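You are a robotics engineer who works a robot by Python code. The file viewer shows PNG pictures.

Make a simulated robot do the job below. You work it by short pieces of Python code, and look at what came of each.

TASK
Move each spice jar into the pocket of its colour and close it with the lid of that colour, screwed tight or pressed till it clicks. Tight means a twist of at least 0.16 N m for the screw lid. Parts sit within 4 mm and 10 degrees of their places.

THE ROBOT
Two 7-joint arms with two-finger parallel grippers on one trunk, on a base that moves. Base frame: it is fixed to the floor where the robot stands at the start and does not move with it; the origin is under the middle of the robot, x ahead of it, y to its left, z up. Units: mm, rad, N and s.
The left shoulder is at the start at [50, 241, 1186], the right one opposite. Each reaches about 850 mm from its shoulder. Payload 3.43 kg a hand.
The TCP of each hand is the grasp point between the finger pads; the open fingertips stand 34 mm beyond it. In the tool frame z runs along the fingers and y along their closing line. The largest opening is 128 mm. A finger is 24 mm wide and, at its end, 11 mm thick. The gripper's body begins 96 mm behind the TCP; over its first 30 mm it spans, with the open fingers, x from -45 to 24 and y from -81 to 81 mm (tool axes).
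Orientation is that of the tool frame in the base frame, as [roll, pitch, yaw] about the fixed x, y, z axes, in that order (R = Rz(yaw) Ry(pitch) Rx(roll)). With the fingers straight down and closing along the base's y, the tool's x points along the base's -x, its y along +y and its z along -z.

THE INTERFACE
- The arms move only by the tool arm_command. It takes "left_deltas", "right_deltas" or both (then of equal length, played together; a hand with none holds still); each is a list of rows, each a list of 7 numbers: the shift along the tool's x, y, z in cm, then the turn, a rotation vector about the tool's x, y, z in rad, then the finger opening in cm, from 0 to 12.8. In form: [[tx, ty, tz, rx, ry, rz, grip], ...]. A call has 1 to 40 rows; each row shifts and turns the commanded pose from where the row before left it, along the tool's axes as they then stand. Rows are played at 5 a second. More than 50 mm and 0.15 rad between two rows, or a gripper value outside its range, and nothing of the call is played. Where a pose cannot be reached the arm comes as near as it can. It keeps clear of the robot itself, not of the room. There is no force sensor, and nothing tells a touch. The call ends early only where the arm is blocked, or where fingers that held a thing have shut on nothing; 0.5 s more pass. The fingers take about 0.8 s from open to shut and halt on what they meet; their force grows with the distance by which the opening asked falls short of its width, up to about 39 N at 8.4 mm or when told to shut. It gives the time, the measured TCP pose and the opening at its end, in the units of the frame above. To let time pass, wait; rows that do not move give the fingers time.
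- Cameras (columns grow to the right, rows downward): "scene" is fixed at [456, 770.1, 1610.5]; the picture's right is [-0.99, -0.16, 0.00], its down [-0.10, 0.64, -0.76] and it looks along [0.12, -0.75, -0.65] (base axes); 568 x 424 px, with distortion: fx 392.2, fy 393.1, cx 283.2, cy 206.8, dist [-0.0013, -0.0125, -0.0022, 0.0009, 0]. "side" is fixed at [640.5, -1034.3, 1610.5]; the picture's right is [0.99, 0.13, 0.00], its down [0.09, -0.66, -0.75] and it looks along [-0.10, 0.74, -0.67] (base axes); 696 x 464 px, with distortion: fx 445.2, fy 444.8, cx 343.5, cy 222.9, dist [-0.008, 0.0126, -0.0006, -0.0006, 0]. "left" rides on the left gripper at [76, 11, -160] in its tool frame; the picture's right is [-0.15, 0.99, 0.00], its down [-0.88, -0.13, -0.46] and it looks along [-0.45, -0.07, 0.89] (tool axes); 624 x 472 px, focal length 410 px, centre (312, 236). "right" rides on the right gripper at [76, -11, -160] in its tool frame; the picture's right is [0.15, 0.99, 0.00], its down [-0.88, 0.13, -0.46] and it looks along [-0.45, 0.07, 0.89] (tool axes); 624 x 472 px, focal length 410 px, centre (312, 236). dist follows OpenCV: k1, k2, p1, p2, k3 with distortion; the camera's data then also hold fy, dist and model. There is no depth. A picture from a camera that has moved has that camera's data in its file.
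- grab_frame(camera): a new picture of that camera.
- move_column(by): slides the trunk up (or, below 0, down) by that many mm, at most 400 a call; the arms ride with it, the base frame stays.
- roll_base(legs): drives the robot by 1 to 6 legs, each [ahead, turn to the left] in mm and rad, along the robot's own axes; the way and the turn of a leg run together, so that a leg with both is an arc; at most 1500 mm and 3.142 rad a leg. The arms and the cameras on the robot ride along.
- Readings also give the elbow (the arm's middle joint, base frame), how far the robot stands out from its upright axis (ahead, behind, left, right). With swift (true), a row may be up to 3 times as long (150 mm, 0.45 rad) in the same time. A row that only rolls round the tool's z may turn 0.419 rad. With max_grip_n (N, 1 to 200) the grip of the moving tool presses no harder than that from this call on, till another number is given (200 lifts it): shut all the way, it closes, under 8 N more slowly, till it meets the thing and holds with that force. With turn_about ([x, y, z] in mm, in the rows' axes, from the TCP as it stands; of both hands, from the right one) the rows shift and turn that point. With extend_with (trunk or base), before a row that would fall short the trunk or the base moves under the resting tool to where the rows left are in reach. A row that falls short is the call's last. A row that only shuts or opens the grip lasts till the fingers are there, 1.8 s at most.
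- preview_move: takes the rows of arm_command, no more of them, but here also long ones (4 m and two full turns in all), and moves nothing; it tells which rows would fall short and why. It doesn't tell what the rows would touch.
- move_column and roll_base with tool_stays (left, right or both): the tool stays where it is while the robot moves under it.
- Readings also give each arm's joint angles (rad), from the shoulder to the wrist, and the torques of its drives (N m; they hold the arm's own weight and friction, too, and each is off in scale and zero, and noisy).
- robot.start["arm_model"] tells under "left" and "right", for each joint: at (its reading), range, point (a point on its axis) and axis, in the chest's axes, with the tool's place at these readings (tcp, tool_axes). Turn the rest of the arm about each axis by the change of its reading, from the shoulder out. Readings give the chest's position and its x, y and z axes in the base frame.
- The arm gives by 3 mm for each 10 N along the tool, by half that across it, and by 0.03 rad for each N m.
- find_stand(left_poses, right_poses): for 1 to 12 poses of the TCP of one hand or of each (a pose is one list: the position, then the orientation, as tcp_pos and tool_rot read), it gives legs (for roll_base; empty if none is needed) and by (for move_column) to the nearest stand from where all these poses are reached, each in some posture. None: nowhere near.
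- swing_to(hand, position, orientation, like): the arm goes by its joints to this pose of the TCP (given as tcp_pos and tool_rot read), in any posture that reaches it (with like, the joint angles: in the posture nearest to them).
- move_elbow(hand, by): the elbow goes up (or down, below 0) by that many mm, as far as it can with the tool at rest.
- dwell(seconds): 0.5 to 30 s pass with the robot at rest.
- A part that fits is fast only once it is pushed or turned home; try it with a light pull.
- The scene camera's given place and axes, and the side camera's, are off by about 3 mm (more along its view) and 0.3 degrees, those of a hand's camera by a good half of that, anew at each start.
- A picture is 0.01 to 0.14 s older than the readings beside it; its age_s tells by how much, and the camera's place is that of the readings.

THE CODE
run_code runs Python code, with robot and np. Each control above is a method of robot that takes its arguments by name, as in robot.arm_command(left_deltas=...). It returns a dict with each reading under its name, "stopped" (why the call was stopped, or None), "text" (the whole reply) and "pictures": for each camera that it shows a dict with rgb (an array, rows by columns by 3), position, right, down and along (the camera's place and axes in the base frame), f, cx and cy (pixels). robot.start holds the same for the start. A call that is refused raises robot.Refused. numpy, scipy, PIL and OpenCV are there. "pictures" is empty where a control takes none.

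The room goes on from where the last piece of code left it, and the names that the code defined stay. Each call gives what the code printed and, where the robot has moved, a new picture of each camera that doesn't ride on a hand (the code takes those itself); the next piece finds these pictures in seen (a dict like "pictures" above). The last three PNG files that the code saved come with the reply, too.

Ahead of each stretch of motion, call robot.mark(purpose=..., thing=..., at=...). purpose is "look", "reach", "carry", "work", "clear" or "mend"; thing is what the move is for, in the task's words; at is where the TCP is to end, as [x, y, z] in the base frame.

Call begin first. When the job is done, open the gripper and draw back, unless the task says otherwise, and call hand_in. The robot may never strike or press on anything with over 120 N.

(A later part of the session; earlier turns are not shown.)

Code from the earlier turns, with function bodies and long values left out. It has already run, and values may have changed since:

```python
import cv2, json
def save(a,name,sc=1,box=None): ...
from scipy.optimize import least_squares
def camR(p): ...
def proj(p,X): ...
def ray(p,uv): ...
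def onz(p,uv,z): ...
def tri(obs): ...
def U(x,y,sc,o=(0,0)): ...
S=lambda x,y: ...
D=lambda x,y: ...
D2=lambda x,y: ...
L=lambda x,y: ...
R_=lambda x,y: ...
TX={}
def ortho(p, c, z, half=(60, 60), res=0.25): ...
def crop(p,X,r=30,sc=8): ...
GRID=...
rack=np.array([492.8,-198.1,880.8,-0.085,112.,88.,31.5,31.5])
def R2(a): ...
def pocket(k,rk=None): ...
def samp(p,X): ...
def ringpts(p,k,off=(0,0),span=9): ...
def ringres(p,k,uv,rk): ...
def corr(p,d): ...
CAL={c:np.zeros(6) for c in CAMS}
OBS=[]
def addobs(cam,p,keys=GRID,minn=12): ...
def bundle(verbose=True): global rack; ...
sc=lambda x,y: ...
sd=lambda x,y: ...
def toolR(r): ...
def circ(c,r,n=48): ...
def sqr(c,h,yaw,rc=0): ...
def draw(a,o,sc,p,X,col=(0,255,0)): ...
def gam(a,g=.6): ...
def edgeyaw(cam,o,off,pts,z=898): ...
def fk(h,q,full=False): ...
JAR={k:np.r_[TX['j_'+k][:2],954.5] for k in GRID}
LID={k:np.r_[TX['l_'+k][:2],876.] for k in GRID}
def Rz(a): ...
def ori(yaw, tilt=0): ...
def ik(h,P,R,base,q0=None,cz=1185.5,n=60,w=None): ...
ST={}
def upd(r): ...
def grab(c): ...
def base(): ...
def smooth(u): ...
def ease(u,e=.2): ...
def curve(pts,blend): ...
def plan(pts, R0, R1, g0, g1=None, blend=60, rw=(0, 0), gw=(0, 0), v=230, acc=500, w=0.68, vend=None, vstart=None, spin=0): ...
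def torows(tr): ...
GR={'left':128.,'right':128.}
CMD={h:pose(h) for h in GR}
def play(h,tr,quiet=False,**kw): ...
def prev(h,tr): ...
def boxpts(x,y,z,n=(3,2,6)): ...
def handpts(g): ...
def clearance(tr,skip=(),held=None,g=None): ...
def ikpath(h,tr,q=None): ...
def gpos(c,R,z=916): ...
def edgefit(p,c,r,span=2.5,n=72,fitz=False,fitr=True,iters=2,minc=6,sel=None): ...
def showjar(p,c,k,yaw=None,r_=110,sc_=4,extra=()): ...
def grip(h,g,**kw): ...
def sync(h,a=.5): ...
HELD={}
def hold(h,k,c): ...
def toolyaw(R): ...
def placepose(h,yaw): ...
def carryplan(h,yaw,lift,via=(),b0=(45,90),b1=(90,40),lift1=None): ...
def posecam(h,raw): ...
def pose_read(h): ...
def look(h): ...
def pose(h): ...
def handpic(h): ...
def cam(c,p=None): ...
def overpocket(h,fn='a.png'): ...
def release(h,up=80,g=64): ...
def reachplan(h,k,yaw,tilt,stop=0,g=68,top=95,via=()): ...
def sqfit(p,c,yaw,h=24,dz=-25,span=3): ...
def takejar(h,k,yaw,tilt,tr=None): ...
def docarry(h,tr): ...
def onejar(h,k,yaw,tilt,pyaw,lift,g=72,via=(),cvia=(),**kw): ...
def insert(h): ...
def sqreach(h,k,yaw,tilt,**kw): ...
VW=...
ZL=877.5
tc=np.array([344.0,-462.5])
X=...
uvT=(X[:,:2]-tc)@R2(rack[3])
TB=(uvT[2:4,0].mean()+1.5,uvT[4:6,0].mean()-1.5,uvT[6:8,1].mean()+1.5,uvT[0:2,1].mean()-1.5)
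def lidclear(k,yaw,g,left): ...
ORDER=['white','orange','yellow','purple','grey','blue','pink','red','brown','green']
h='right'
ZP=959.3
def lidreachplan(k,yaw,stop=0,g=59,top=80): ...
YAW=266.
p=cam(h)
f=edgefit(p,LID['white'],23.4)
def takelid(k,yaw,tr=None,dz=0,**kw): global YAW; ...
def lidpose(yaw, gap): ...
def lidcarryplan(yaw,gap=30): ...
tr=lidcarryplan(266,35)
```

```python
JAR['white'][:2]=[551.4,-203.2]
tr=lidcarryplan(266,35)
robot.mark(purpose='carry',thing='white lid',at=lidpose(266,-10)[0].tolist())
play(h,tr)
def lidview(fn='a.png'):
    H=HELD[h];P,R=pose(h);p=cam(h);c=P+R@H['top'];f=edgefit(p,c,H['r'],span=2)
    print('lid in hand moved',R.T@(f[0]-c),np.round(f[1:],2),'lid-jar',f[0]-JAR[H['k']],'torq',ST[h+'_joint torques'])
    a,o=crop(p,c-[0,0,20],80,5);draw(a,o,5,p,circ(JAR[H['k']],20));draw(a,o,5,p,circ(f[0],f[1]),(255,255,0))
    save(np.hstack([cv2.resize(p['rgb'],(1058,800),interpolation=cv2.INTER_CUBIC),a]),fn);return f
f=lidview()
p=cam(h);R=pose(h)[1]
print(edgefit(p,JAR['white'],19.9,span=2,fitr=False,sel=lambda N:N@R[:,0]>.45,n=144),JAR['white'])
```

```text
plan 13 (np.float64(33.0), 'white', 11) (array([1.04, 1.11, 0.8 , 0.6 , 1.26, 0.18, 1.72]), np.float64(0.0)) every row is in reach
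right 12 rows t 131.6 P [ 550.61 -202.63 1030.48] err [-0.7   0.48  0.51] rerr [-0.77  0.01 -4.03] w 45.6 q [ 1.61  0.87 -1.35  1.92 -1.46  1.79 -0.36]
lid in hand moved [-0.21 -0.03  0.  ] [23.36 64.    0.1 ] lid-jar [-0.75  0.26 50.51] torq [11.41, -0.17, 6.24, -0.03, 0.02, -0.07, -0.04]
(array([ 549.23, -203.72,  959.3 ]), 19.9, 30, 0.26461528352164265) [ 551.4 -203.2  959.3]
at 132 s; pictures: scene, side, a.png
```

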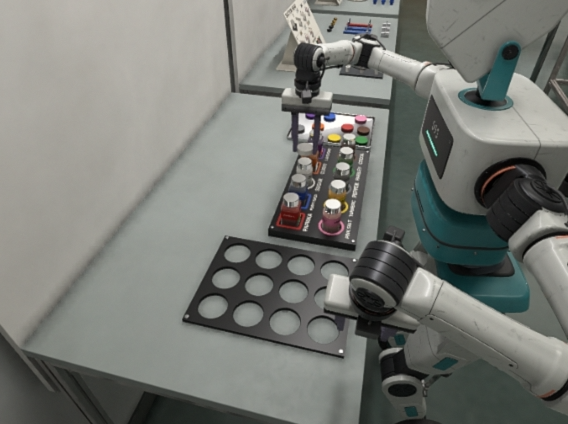

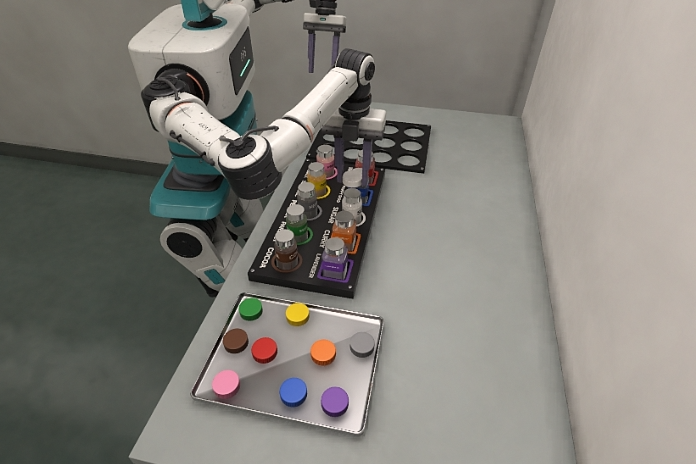

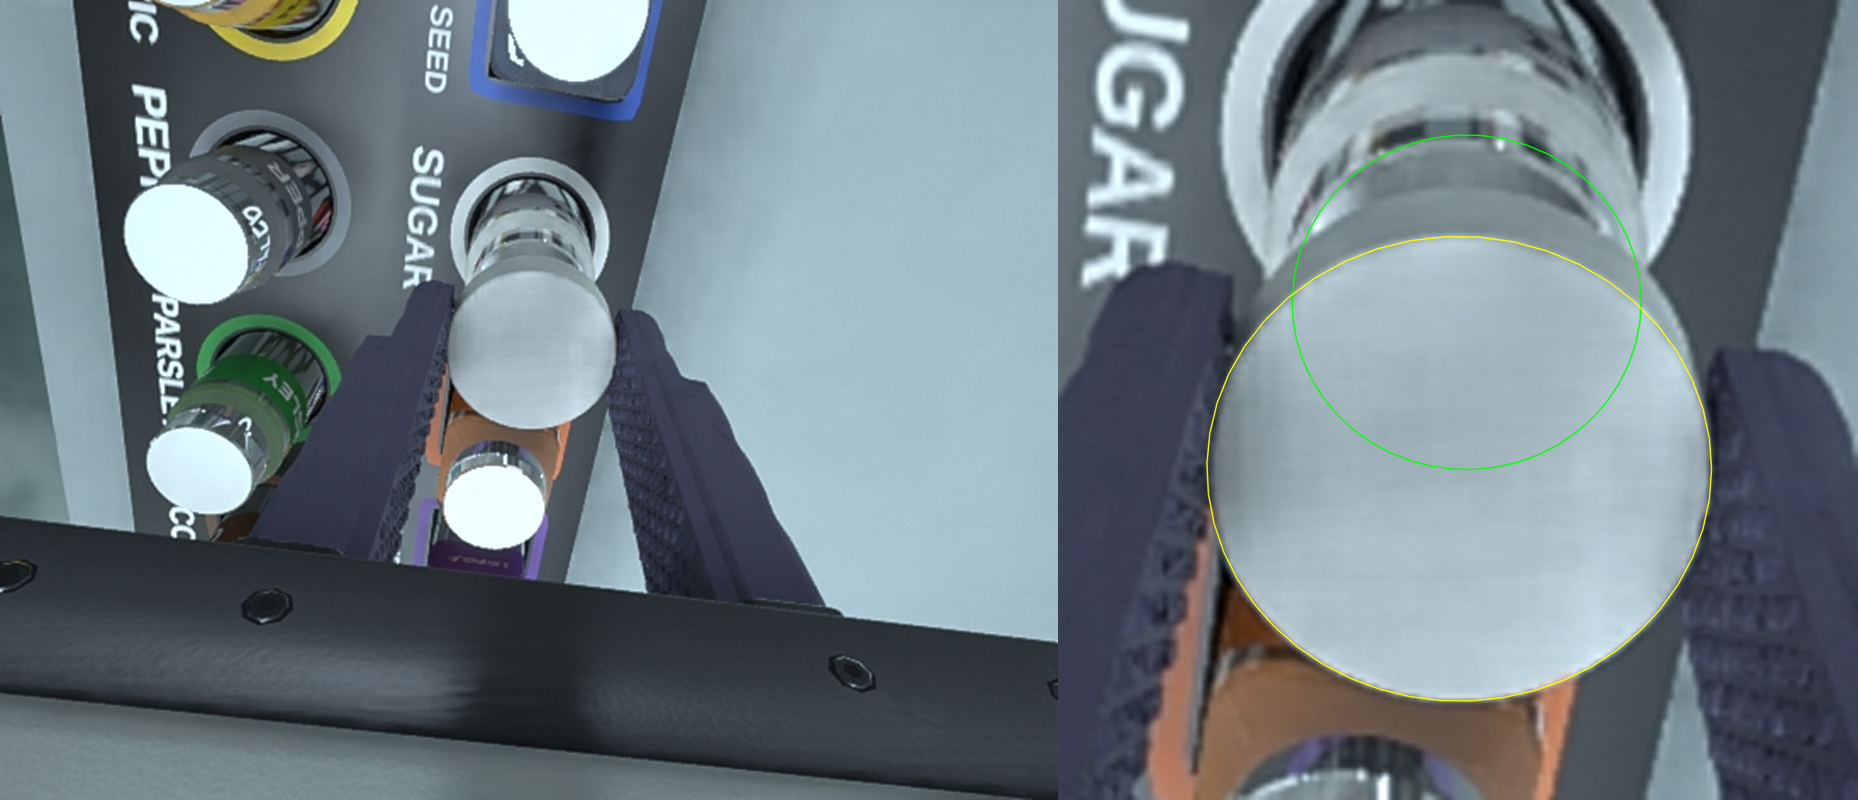

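```python
CLOSED={}
def tops(p,skip=()):
    o={}
    for k in GRID:
        if k in skip: continue
        c=CLOSED.get(k,JAR[k]);r0=23.3 if k in CLOSED else 19.9
        if (c-p['position'])@camR(p)[2]<60: continue
        u=proj(p,c)
        if not(0<u[0]<p['rgb'].shape[1] and 0<u[1]<340): continue
        f=edgefit(p,c,r0,span=2.8)
        if f[2]>=46 and abs(f[1]-r0)<.45 and f[3]<.16: o[k]=proj(p,f[0])
    return o
def refine(raw,cm,rings,tp,sj=1.):
    def rob(r,s=.6): return np.sign(r)*s*np.sqrt(np.log1p((r/s)**2))
    def f(d):
        q=corr(raw,CAL[cm]+d);r=[d/np.r_[.6,.6,.6,1.2,1.2,1.2]]
        for k,uv in rings.items(): r.append(rob(ringres(q,k,uv,rack))/.5)
        for k,uv in tp.items(): r.append((proj(q,CLOSED.get(k,JAR[k]))-uv)/sj)
        return np.concatenate(r)
    return least_squares(f,np.zeros(6)).x
def ringsof(p):
    o={k:ringpts(p,k,span=7) for k in GRID};return {k:v for k,v in o.items() if len(v)>=7}
MAP=[]
for o in OBS[7:]+[dict(cam='right',p=handpic('right'))]:
    p=corr(o['p'],CAL[o['cam']]);MAP.append((o['p'],o['cam'],ringsof(p),tops(p)))
print([(sum(map(len,m[2].values())),list(m[3])) for m in MAP])
for it in range(4):
    ob={k:[] for k in GRID}
    for raw,cm,rg,tp in MAP:
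        q=corr(raw,CAL[cm]+refine(raw,cm,rg,tp,sj=5 if it==0 else 1))
        for k,uv in tp.items(): ob[k].append((q,uv))
    for k in GRID:
        if ob[k]:
            E=np.array([onz(q,uv,ZP) for q,uv in ob[k]]);JAR[k]=E.mean(0)
            if it in(0,3): print(k,len(E),JAR[k],'sd',E.std(0)[:2],'vs pocket',(JAR[k]-pocket(k))[:2],'z',tri(ob[k])[0][2] if len(E)>2 else '')
```

```text
[(36, []), (29, ['brown']), (24, ['brown', 'purple']), (57, []), (52, ['green', 'brown', 'purple']), (69, []), (96, ['white']), (62, ['white']), (78, ['grey', 'green', 'white']), (78, []), (62, ['blue', 'white']), (52, []), (55, ['red', 'blue']), (36, ['grey']), (78, ['yellow', 'grey', 'white']), (43, ['yellow', 'red']), (43, ['pink', 'yellow', 'blue']), (21, ['white', 'purple']), (26, ['white', 'orange', 'purple']), (39, ['grey', 'green', 'orange'])]
pink 1 [455.46 -18.65 959.3 ] sd [0. 0.] vs pocket [1.41 0.05] z 
yellow 3 [ 446.56 -106.78  959.3 ] sd [0.15 0.41] vs pocket [ 0.05 -0.42] z 961.3129664817565
grey 4 [ 438.22 -195.09  959.3 ] sd [0.47 0.64] vs pocket [-0.75 -1.06] z 961.5855660480302
green 3 [ 430.14 -283.03  959.3 ] sd [0.59 0.72] vs pocket [-1.3  -1.34] z 961.4741698223152
brown 3 [ 424.84 -369.    959.3 ] sd [0.42 0.22] vs pocket [0.95 0.34] z 961.0755276643746
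red 2 [566.87 -28.7  959.3 ] sd [0.63 0.01] vs pocket [ 1.23 -0.4 ] z 
blue 3 [ 557.94 -117.36  959.3 ] sd [0.42 0.42] vs pocket [-0.17 -1.4 ] z 961.1937218080343
white 7 [ 551.35 -203.9   959.3 ] sd [0.58 0.75] vs pocket [ 0.79 -0.28] z 961.6455436510462
orange 2 [ 543.39 -291.38  959.3 ] sd [0.06 0.82] vs pocket [ 0.37 -0.1 ] z 
purple 4 [ 534.85 -380.45  959.3 ] sd [0.34 0.54] vs pocket [-0.64 -1.51] z 961.3579096420079
pink 1 [455.46 -18.65 959.3 ] sd [0. 0.] vs pocket [1.41 0.06] z 
yellow 3 [ 446.55 -106.74  959.3 ] sd [0.14 0.39] vs pocket [ 0.04 -0.37] z 961.2373729415519
grey 4 [ 438.24 -195.06  959.3 ] sd [0.4  0.59] vs pocket [-0.74 -1.03] z 961.341025569805
green 3 [ 430.16 -283.    959.3 ] sd [0.5  0.64] vs pocket [-1.27 -1.31] z 961.216543690874
brown 3 [ 424.84 -369.03  959.3 ] sd [0.37 0.2 ] vs pocket [0.95 0.31] z 960.8671515257025
red 2 [566.85 -28.69 959.3 ] sd [0.56 0.01] vs pocket [ 1.21 -0.39] z 
blue 3 [ 557.96 -117.34  959.3 ] sd [0.38 0.41] vs pocket [-0.14 -1.38] z 961.0993411718518
white 7 [ 551.35 -203.95  959.3 ] sd [0.55 0.67] vs pocket [ 0.78 -0.32] z 961.4392324029826
orange 2 [ 543.41 -291.37  959.3 ] sd [0.06 0.65] vs pocket [ 0.39 -0.09] z 
purple 4 [ 534.87 -380.42  959.3 ] sd [0.3  0.45] vs pocket [-0.62 -1.48] z 961.0569778911672
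at 132 s; pictures: none, as the robot has not moved
```

```python
ZP=961.3
for it in range(3):
    for k in JAR: JAR[k][2]=ZP
    ob={k:[] for k in GRID}
    for raw,cm,rg,tp in MAP:
        q=corr(raw,CAL[cm]+refine(raw,cm,rg,tp,sj=5 if it==0 else .5))
        for k,uv in tp.items(): ob[k].append((q,uv))
    for k in GRID:
        E=np.array([onz(q,uv,ZP) for q,uv in ob[k]]);JAR[k]=E.mean(0)
        if it==2: print(k,len(E),JAR[k],'sd',E.std(0)[:2],'vs pocket',(JAR[k]-pocket(k))[:2])
def viscam(skip=()):
    raw=handpic(h);p=cam(h,raw);rg=ringsof(p);tp=tops(p,skip)
    d=refine(raw,h,rg,tp,.5);return corr(raw,CAL[h]+d),p,(sum(map(len,rg.values())),len(tp))
def vispose(skip=()):
    q,p,n=viscam(skip);P,R=pose(h);dR=camR(q).T@camR(p)
    return q['position']+dR@(P-p['position']),dR@R,q,n
def force():
    q=np.array(ST[h+'_joint angles']);p,r,ax,pt=fk(h,q,1)
    return np.array(ST[h+'_joint torques']),np.cross(ax,p+30*r[:,2]-pt)@Rz(base()[2]).T
def lidview(fn='a.png',ref=False):
    H=HELD[h];P,R,p,n=vispose([H['k']]);c=P+R@H['top'];f=edgefit(p,c,H['r'],span=2)
    t,J=force()
    if ref: H['t0']=t
    F=np.linalg.lstsq(J,t-H['t0'],rcond=None)[0]
    print(' vis',n,'TCP-cmd',P-CMD[h][0],'lid slip',R.T@(f[0]-c),np.round(f[1:3],2),'lid-jar',c-JAR[H['k']],'F',F.round(1),'t7',t[6])
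    a,o=crop(p,c-[0,0,20],80,5);b=crop(cam('side'),JAR[H['k']]-[0,0,15],25,16)[0]
    save(np.hstack([a,b]),fn);H['off']=c-JAR[H['k']];return H['off']
def down(zs,xy=(0,0),g=0):
    P,R=CMD[h];return play(h,[(P,R,g)]+[(P+[xy[0],xy[1],-z],R,g) for z in zs],quiet=True)
off=lidview(ref=True)
Pp,Rp=lidpose(266,0);P,R=CMD[h];d=P[2]-Pp[2]+9
down([d*.2,d*.55,d*.75,d*.88,d],xy=.5*((Pp-P)[:2]-off[:2]))
lidview();print(ST['time'])
```

```text
pink 1 [455.34 -18.69 961.3 ] sd [0. 0.] vs pocket [1.29 0.01]
yellow 3 [ 446.48 -106.24  961.3 ] sd [0.1  0.02] vs pocket [-0.03  0.13]
grey 4 [ 438.39 -194.61  961.3 ] sd [0.02 0.1 ] vs pocket [-0.58 -0.58]
green 3 [ 430.43 -282.53  961.3 ] sd [0.05 0.04] vs pocket [-1.01 -0.84]
brown 3 [ 425.06 -368.88  961.3 ] sd [0.05 0.05] vs pocket [1.16 0.47]
red 2 [566.1  -28.73 961.3 ] sd [0.   0.04] vs pocket [ 0.45 -0.43]
blue 3 [ 557.56 -116.88  961.3 ] sd [0.1  0.02] vs pocket [-0.54 -0.92]
white 7 [ 550.73 -204.06  961.3 ] sd [0.09 0.11] vs pocket [ 0.17 -0.44]
orange 2 [ 543.34 -290.64  961.3 ] sd [0.02 0.08] vs pocket [0.31 0.64]
purple 4 [ 534.53 -379.78  961.3 ] sd [0.06 0.06] vs pocket [-0.96 -0.83]
 vis (39, 3) TCP-cmd [-0.14  0.42  0.45] lid slip [-0.2  -0.04  0.  ] [23.36 64.  ] lid-jar [ 0.54  1.27 48.45] F [0. 0. 0.] t7 -0.04
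 vis (53, 1) TCP-cmd [ 0.45  0.83 -0.36] lid slip [-0.18  0.    0.  ] [23.37 65.  ] lid-jar [0.52 0.59 5.64] F [-0. -0.  0.] t7 0.03
132.9
at 133 s; pictures: scene, side, a.png
```

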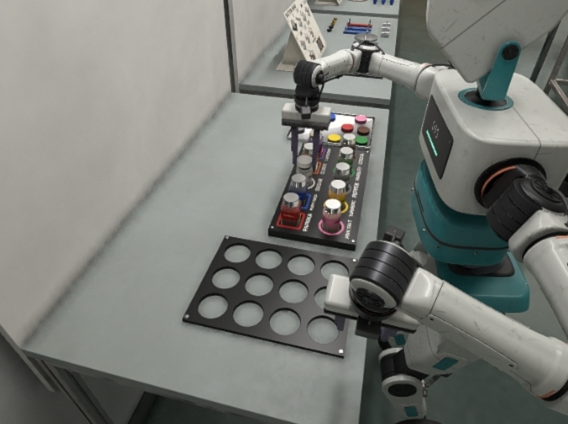

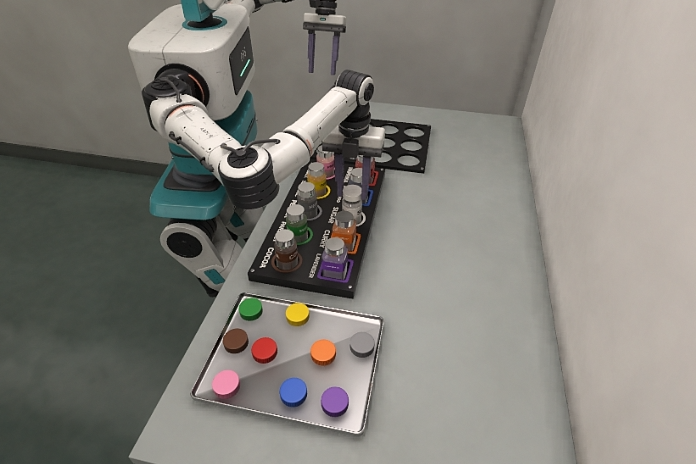

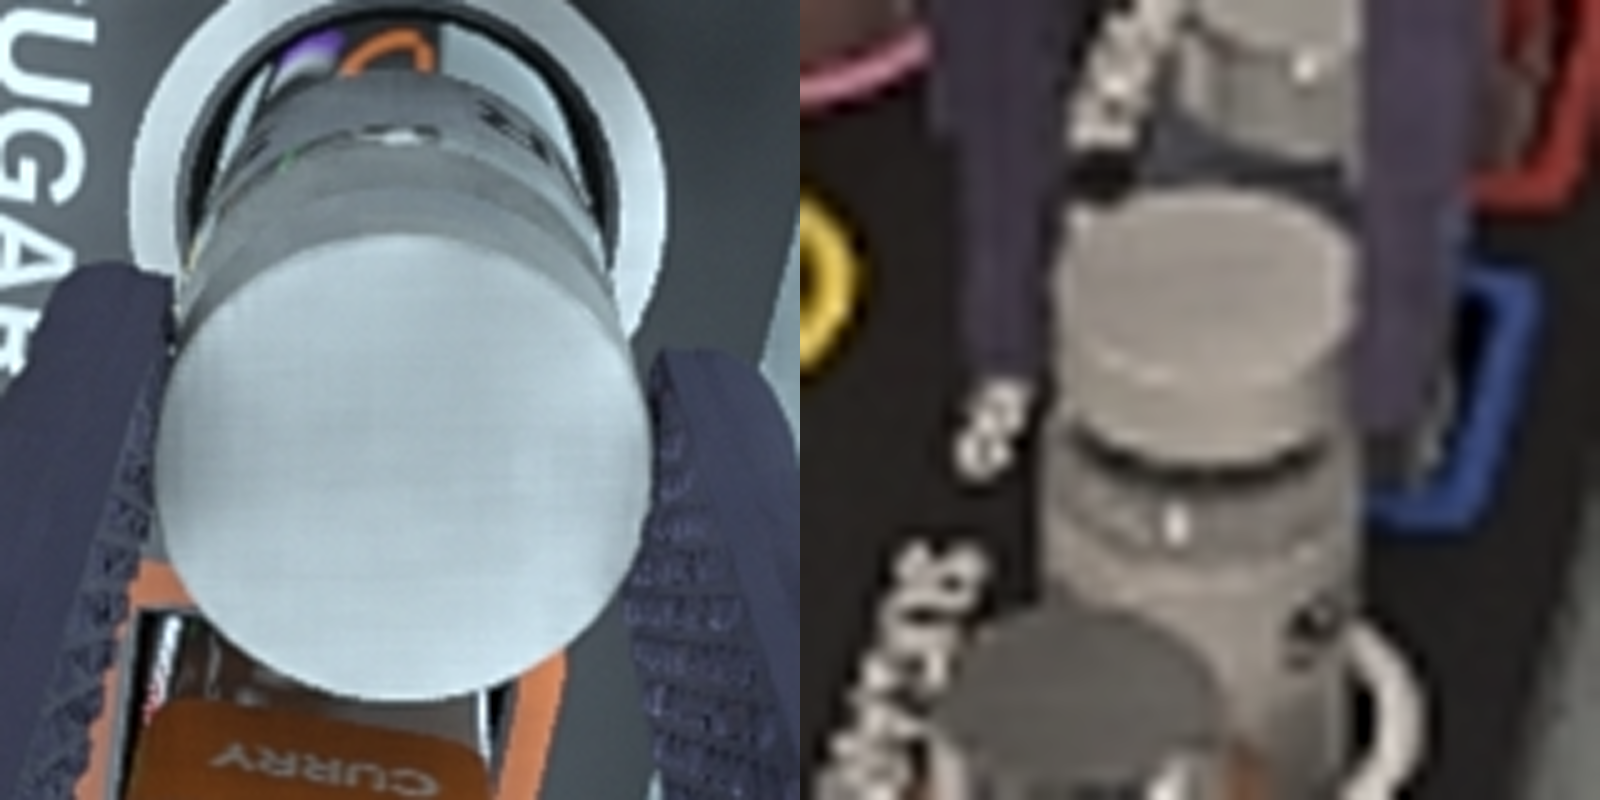

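```python
def force():
    q=np.array(ST[h+'_joint angles']);p,r,ax,pt=fk(h,q,1)
    return np.array(ST[h+'_joint torques']),np.cross(ax,p+30*r[:,2]-pt)@Rz(base()[2]).T/1000
lidview()
for i in range(3):
    down([4]);lidview()
```

```text
vis (53, 1) TCP-cmd [ 0.45  0.83 -0.36] lid slip [-0.18  0.    0.  ] [23.37 65.  ] lid-jar [0.52 0.59 5.64] F [-0.7 -0.6  1.5] t7 0.03
 vis (57, 1) TCP-cmd [0.2  0.71 1.3 ] lid slip [-0.18  0.02  0.  ] [23.37 64.  ] lid-jar [0.29 0.49 3.3 ] F [-0.5 -0.2 -2.2] t7 -0.01
 vis (50, 1) TCP-cmd [0.12 0.54 4.41] lid slip [-0.19 -0.    0.  ] [23.36 66.  ] lid-jar [0.2  0.3  2.41] F [ 1.2  1.3 -9.8] t7 -0.05
 vis (52, 1) TCP-cmd [-0.02  0.57  8.37] lid slip [-0.18  0.    0.  ] [23.37 65.  ] lid-jar [0.09 0.34 2.37] F [  1.2   2.3 -16.2] t7 -0.04
at 134 s; pictures: scene, side, a.png
```

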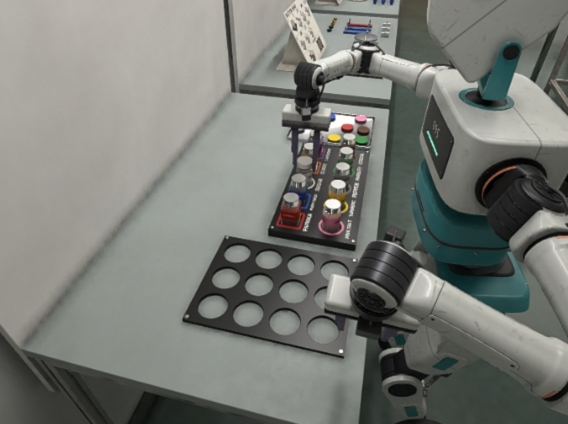

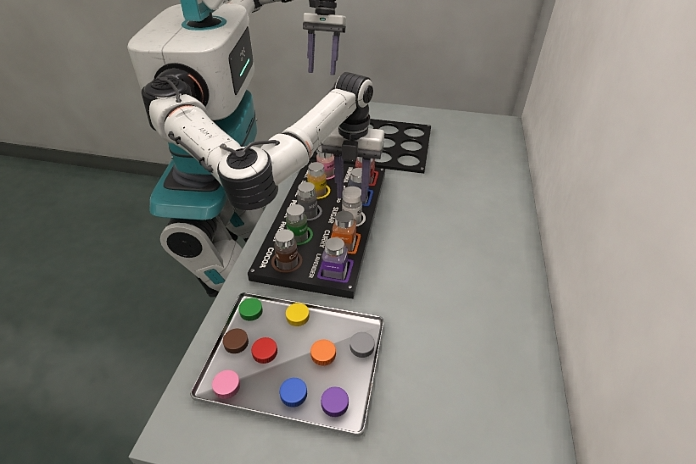

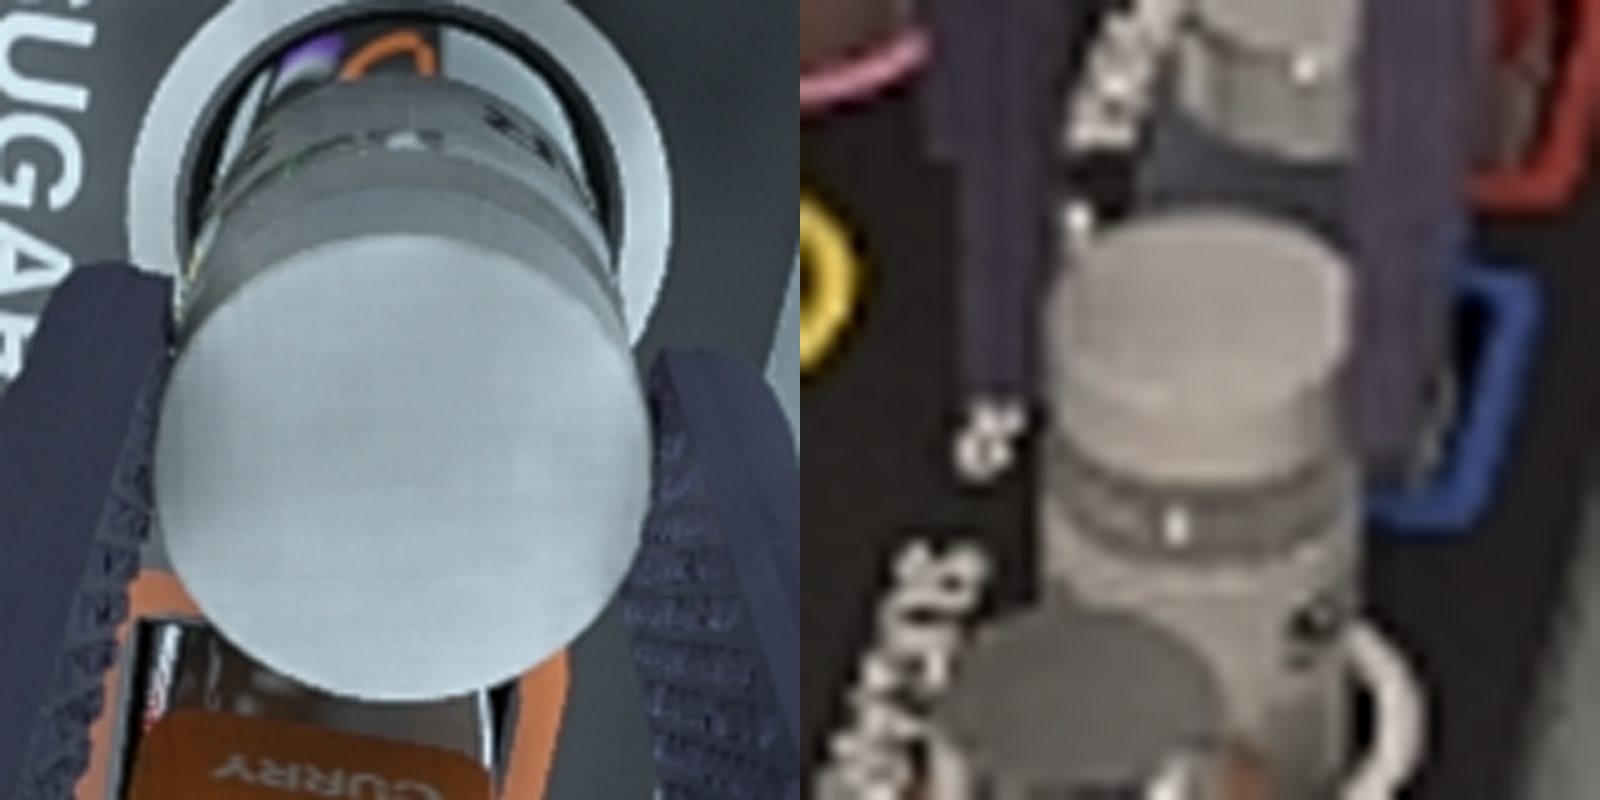

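```python
robot.mark(purpose='work',thing='white lid',at=pose(h)[0].tolist())
down([4]);lidview()
A0=cam(h);S0=cam('side');SC0=cam('scene');z0=HELD[h]['off'][2]
e=pose(h)[0][2]-CMD[h][0][2]
down([-e*.8,-e-5]);lidview()
A1=cam(h);S1=cam('side');SC1=cam('scene')
c=JAR['white']-[0,0,25]
top=np.hstack([cv2.resize(a['rgb'][105:205,265:365],None,fx=6,fy=6,interpolation=cv2.INTER_CUBIC) for a in(A0,A1)]+[crop(SC0,c,20,15)[0]])
bot=np.hstack([crop(a,c,20,15)[0] for a in(S0,S1,SC1)])
save(np.vstack([top,bot]),'a.png')
```

```text
vis (55, 1) TCP-cmd [-0.12  0.62 12.42] lid slip [-0.19 -0.    0.  ] [23.37 65.  ] lid-jar [0.02 0.38 2.42] F [  1.7   2.7 -23.9] t7 -0.01
 vis (55, 1) TCP-cmd [ 0.49  0.66 -0.22] lid slip [-0.17  0.02  0.  ] [23.38 63.  ] lid-jar [0.6  0.43 7.05] F [-0.1 -0.6  3.1] t7 0.04
at 136 s; pictures: scene, side, a.png
```

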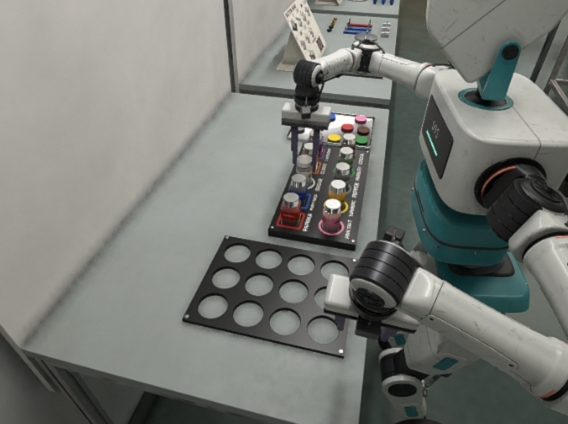

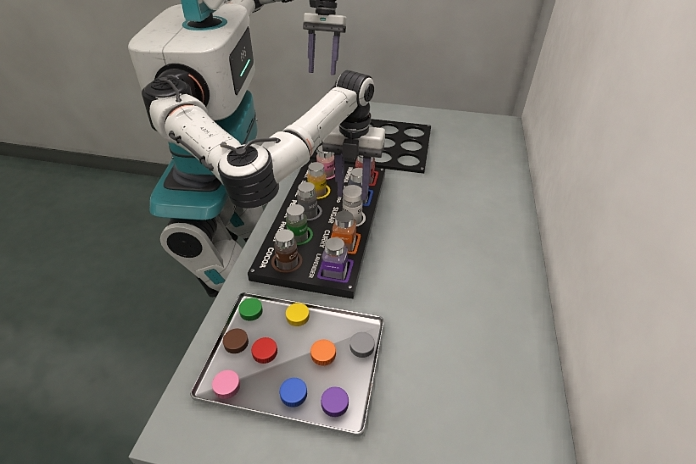

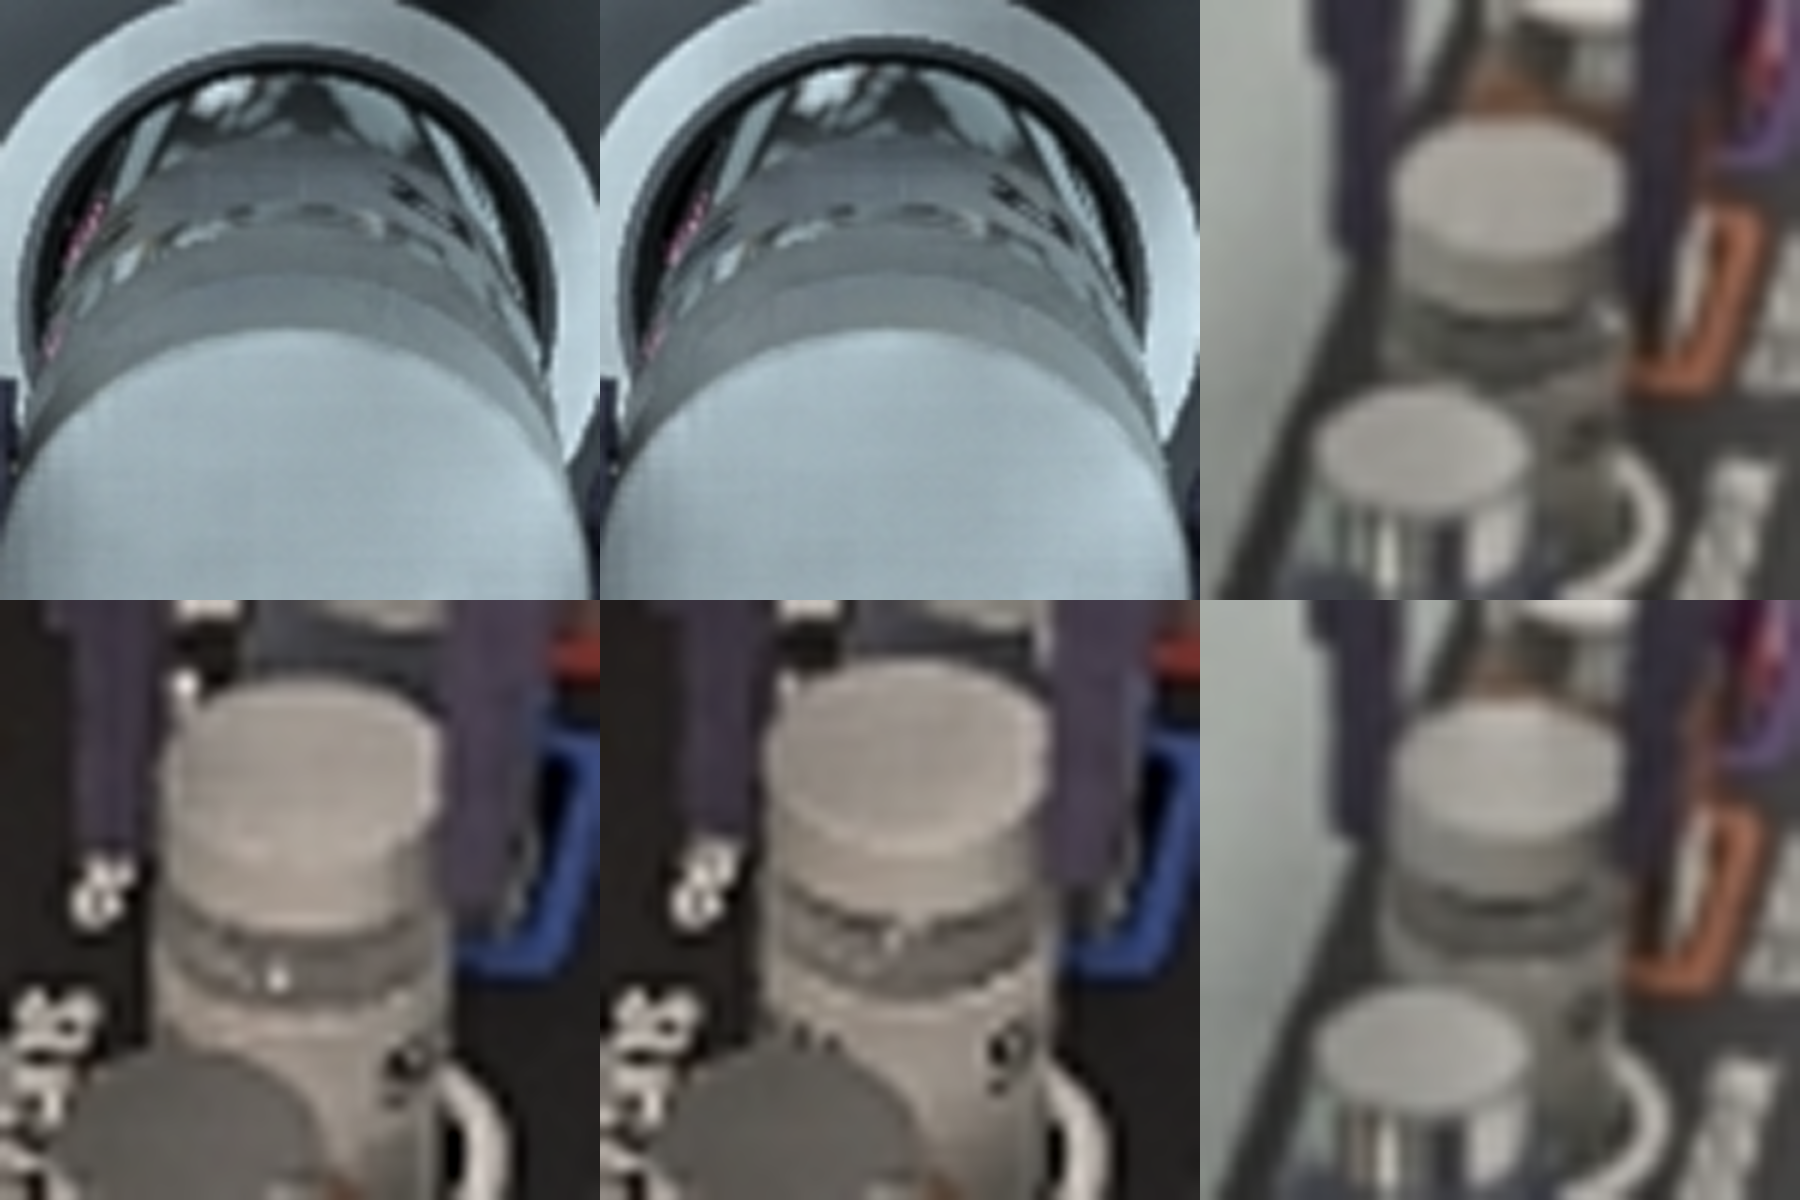

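```python
def lidrelease(dz=0,up=36,g=60):
    k=HELD[h]['k'];P,R=CMD[h];P1=P+[0,0,dz]
    tr=[(P,R,0)]+([(P1,R,0)] if dz else [])+plan([P1,P1+[0,0,up]],R,R,g,acc=900)
    robot.mark(purpose='clear',thing=k+' lid',at=tr[-1][0].tolist())
    play(h,tr);sync(h,.3)
    P,R,p,n=vispose([k]);f=edgefit(p,JAR[k]+[0,0,2.4],23.3,span=3.5)
    CLOSED[k]=f[0];JAR[k][:2]=f[0][:2];print('closed',k,n,f[0]-pocket(k),np.round(f[1:],2))
lidrelease(-5.3)
tr=lidreachplan('orange',328)
assert clearance(tr)[0]>12 and 'every row' in prev(h,tr)
print(takelid('orange',328,tr,max_grip_n=14))
tr=lidcarryplan(400,8);print(ikpath(h,tr))
```

```text
right 5 rows t 137.3 P [ 550.76 -203.06 1019.82] err [ 0.05  1.11 -0.12] rerr [-1.26 -0.61 -4.73] w 60.3 q [ 1.59  0.88 -1.37  1.93 -1.48  1.77 -0.36]
closed white (44, 2) [ 1.09 -0.35 80.09] [23.42 67.    0.08]
plan 15 (np.float64(23.1), 'white', 0) (array([0.98, 1.06, 0.64, 0.58, 1.31, 0.26, 0.41]), np.float64(0.0)) every row is in reach
right 15 rows t 142.2 P [ 542.6  -578.69  900.62] err [1.5  0.71 1.12] rerr [ 0.63  1.47 -0.82] w 46.5 q [ 1.26  1.5  -1.39  1.41 -1.57  1.44 -2.59]
lid [1.12 1.14 0.  ] [23.42 62.    0.09] in hand [ 0.51  0.17 23.12]
True
plan 15 (np.float64(6.0), 'orange', 13) (array([1.18, 1.06, 0.96, 0.55, 1.27, 0.18, 0.05]), np.float64(0.0)) every row is in reach
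(array([ 1.75,  1.13, -1.61,  1.96, -1.45,  1.66, -2.93]), array([1.18, 1.06, 0.96, 0.55, 1.27, 0.18, 0.05]), np.float64(0.0))
at 142 s; pictures: scene, side, b.png
```

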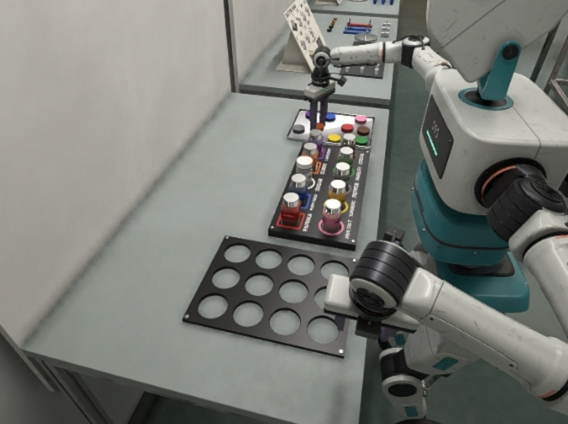

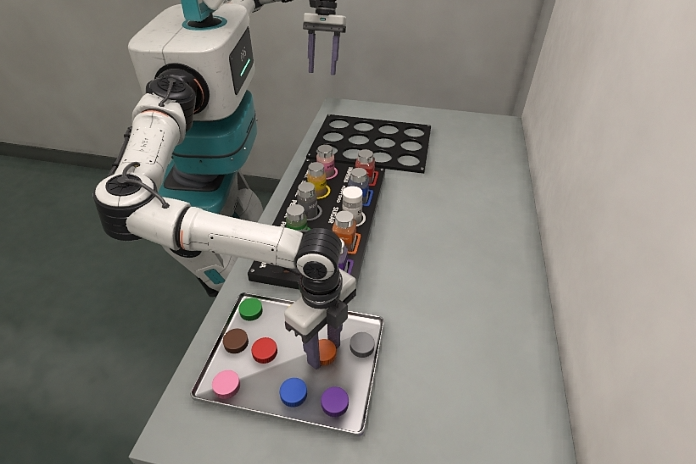

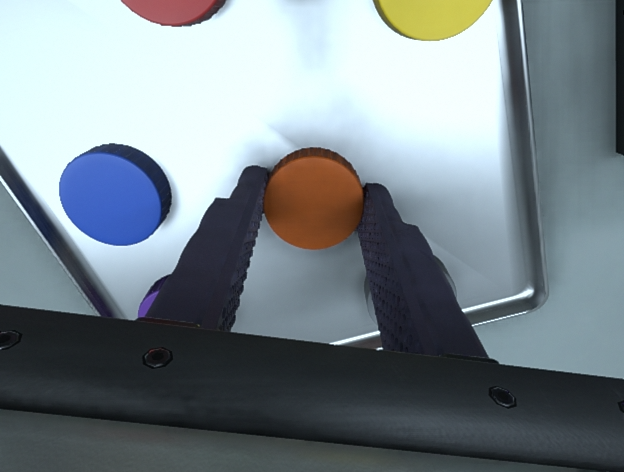

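```python
def lidcarry(yaw,gap=8):
    global YAW
    tr=lidcarryplan(yaw,gap);k=HELD[h]['k']
    assert clearance(tr,skip=[k],held=HELD[h]['pts'],g=47)[0]>12 and 'every row' in prev(h,tr)
    robot.mark(purpose='carry',thing=k+' lid',at=lidpose(yaw,-8)[0].tolist())
    r=play(h,tr);YAW=yaw;assert not r['stopped']
    return lidview(ref=True)
off=lidcarry(394)
assert np.linalg.norm(off[:2])<2.5
d=off[2]-8
down([d*.35,d*.75,d],xy=-.7*off[:2]);lidview()
print(ST['text'])
```

```text
plan 14 (np.float64(6.0), 'orange', 12) (array([1.17, 1.06, 0.92, 0.55, 1.27, 0.18, 0.15]), np.float64(0.0)) every row is in reach
right 13 rows t 145.2 P [ 544.62 -291.48 1006.74] err [ 0.74 -1.01 -0.68] rerr [0.52 0.19 1.73] w 46.5 q [ 1.44  1.12 -1.23  1.97 -1.54  1.8  -2.82]
 vis (79, 2) TCP-cmd [ 0.75 -1.73 -0.99] lid slip [-0.01  0.05 -0.  ] [23.47 62.  ] lid-jar [ 0.74 -1.74 22.01] F [0. 0. 0.] t7 -0.06
 vis (90, 1) TCP-cmd [ 0.37 -1.36 -1.3 ] lid slip [-0.05  0.02 -0.  ] [23.43 66.  ] lid-jar [-0.15 -0.13  7.69] F [-0.   0.9  0.1] t7 -0.01
time: 146.2
left_tcp_pos: [382.0, 378.4, 1035.7]
left_tool_rot: [-3.136, -0.349, -1.685]
left_gripper_width: 63.7
left_joint angles: [1.871, 1.66, -1.611, 2.065, -1.127, 1.717, -1.279]
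left_joint torques: [5.63, -3.9, 5.89, -0.04, 0.41, -0.17, -0.18]
left_elbow: [108.1, 534.6, 1183.6]
right_tcp_pos: [544.1, -289.7, 992.6]
right_tool_rot: [3.141, 0.0, -2.547]
right_gripper_width: 46.5
right_joint angles: [1.41, 1.127, -1.241, 1.981, -1.56, 1.768, -2.813]
right_joint torques: [10.08, 0.2, 5.84, 0.03, 0.02, 0.0, -0.01]
right_elbow: [352.2, -513.5, 1165.5]
right joints allow a turn about the tool's z of: [5.76, -0.175]
trunk travel left (down, up): [-358.0, 43.0]
robot x, y, heading: [108.0, -12.4, 0.076]
stands out: [463.0, 280.0, 610.0, 581.0]
chest position: [110.1, -17.0, 1187.3]
chest axes: [[0.9968, 0.0795, 0.0], [-0.0795, 0.9968, 0.0], [0.0, 0.0, 1.0]]
at 146 s; pictures: scene, side, a.png
```

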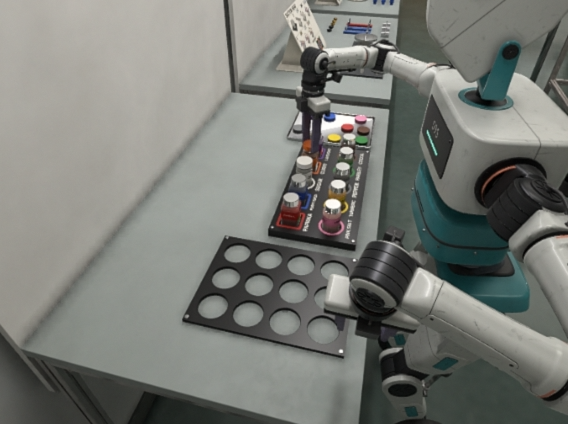

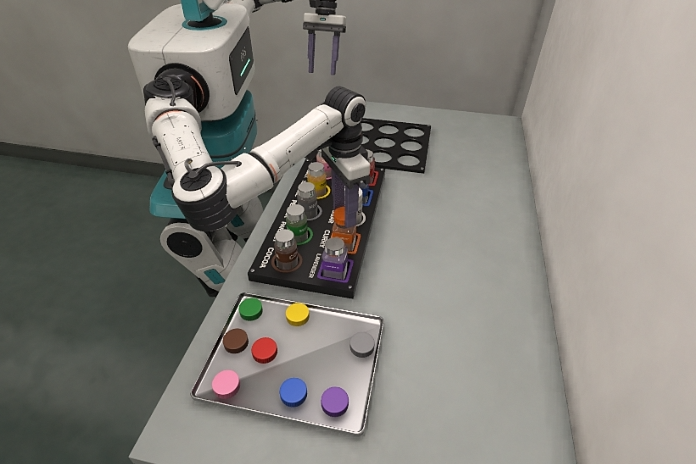

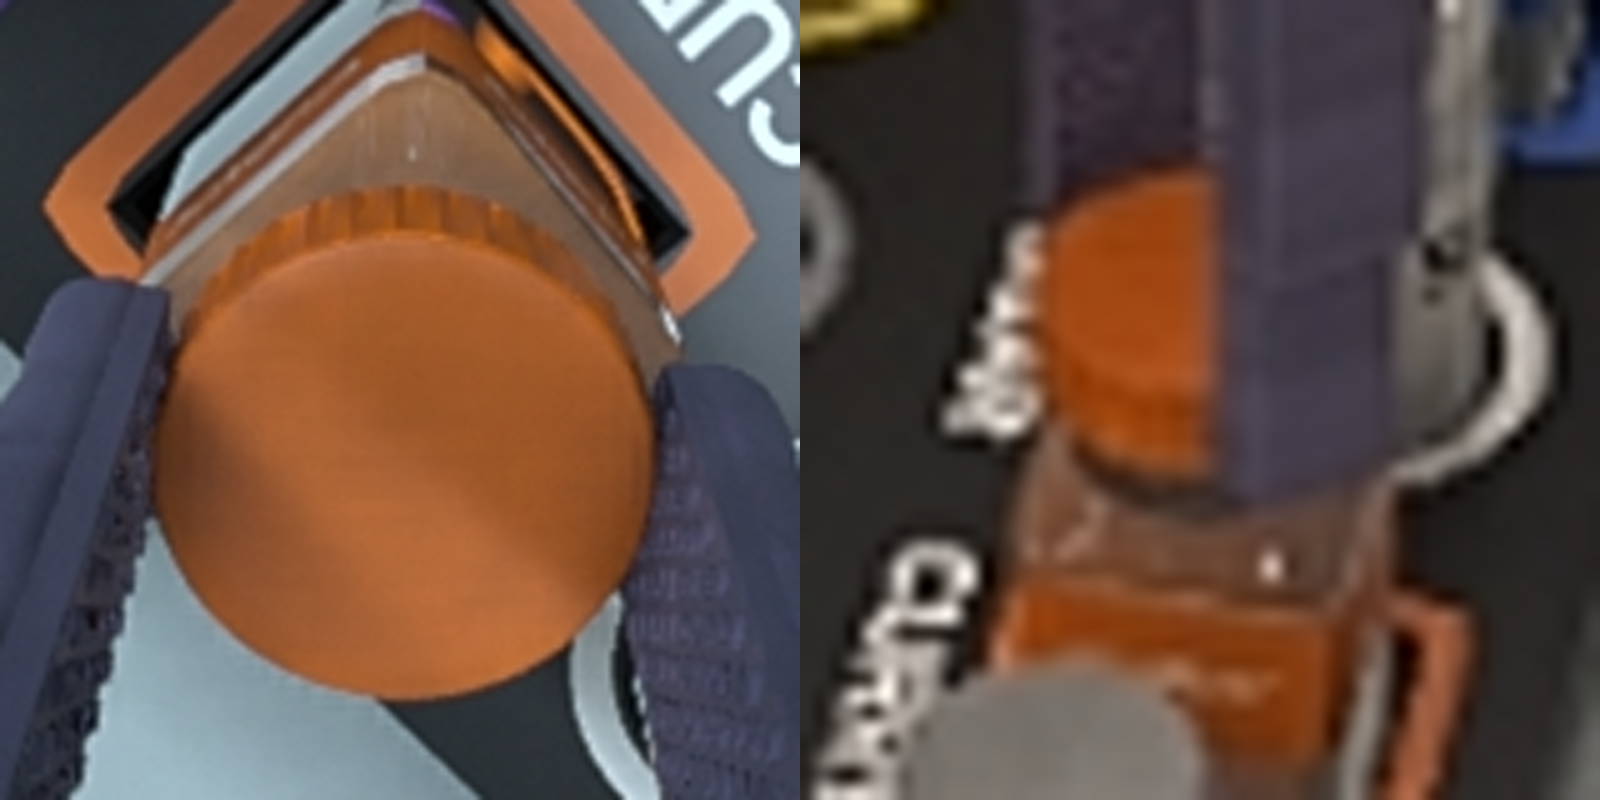

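```python
down([4.5]);lidview()
KN0=cam(h)
def turn(deg,dz=0,step=16):
    global YAW
    P,R=CMD[h];n=max(1,int(np.ceil(abs(deg)/step)));top=HELD[h]['top']*[1,0,1];c=P+R@top
    u=np.linspace(0,1,n+1) if n<4 else ease(np.linspace(0,1,n+2),1/(n+1))
    tr=[]
    for a in u:
        Ra=R@Rz(np.radians(deg*a));tr.append((c-Ra@top+[0,0,-dz*a],Ra,0))
    r=play(h,tr);YAW-=deg;return r
robot.mark(purpose='work',thing='orange lid',at=(pose(h)[0]-[0,0,2]).tolist())
turn(180,1.5);lidview();print(ST['right_joint torques'])
```

```text
vis (79, 1) TCP-cmd [ 0.34 -1.09  0.33] lid slip [-0.06  0.03 -0.  ] [23.45 64.  ] lid-jar [-0.15  0.14  4.81] F [ 0.6  0.7 -2.3] t7 0.04
right 13 rows t 149.8 P [ 542.08 -290.17  987.51] err [-0.43 -0.34  0.1 ] rerr [ 2.44 -2.12 -2.18] w 46.5 q [ 1.4   1.13 -1.25  1.99 -1.57  1.76  0.33]
 vis (65, 1) TCP-cmd [ 0.42 -1.16  0.43] lid slip [-0.36 -0.03 -0.  ] [23.3 55. ] lid-jar [ 0.13 -0.17  3.42] F [-0.4  2.1  0. ] t7 0.04
[10.06, -0.35, 5.73, 0.58, -0.04, -0.07, 0.04]
at 150 s; pictures: scene, side, a.png
```

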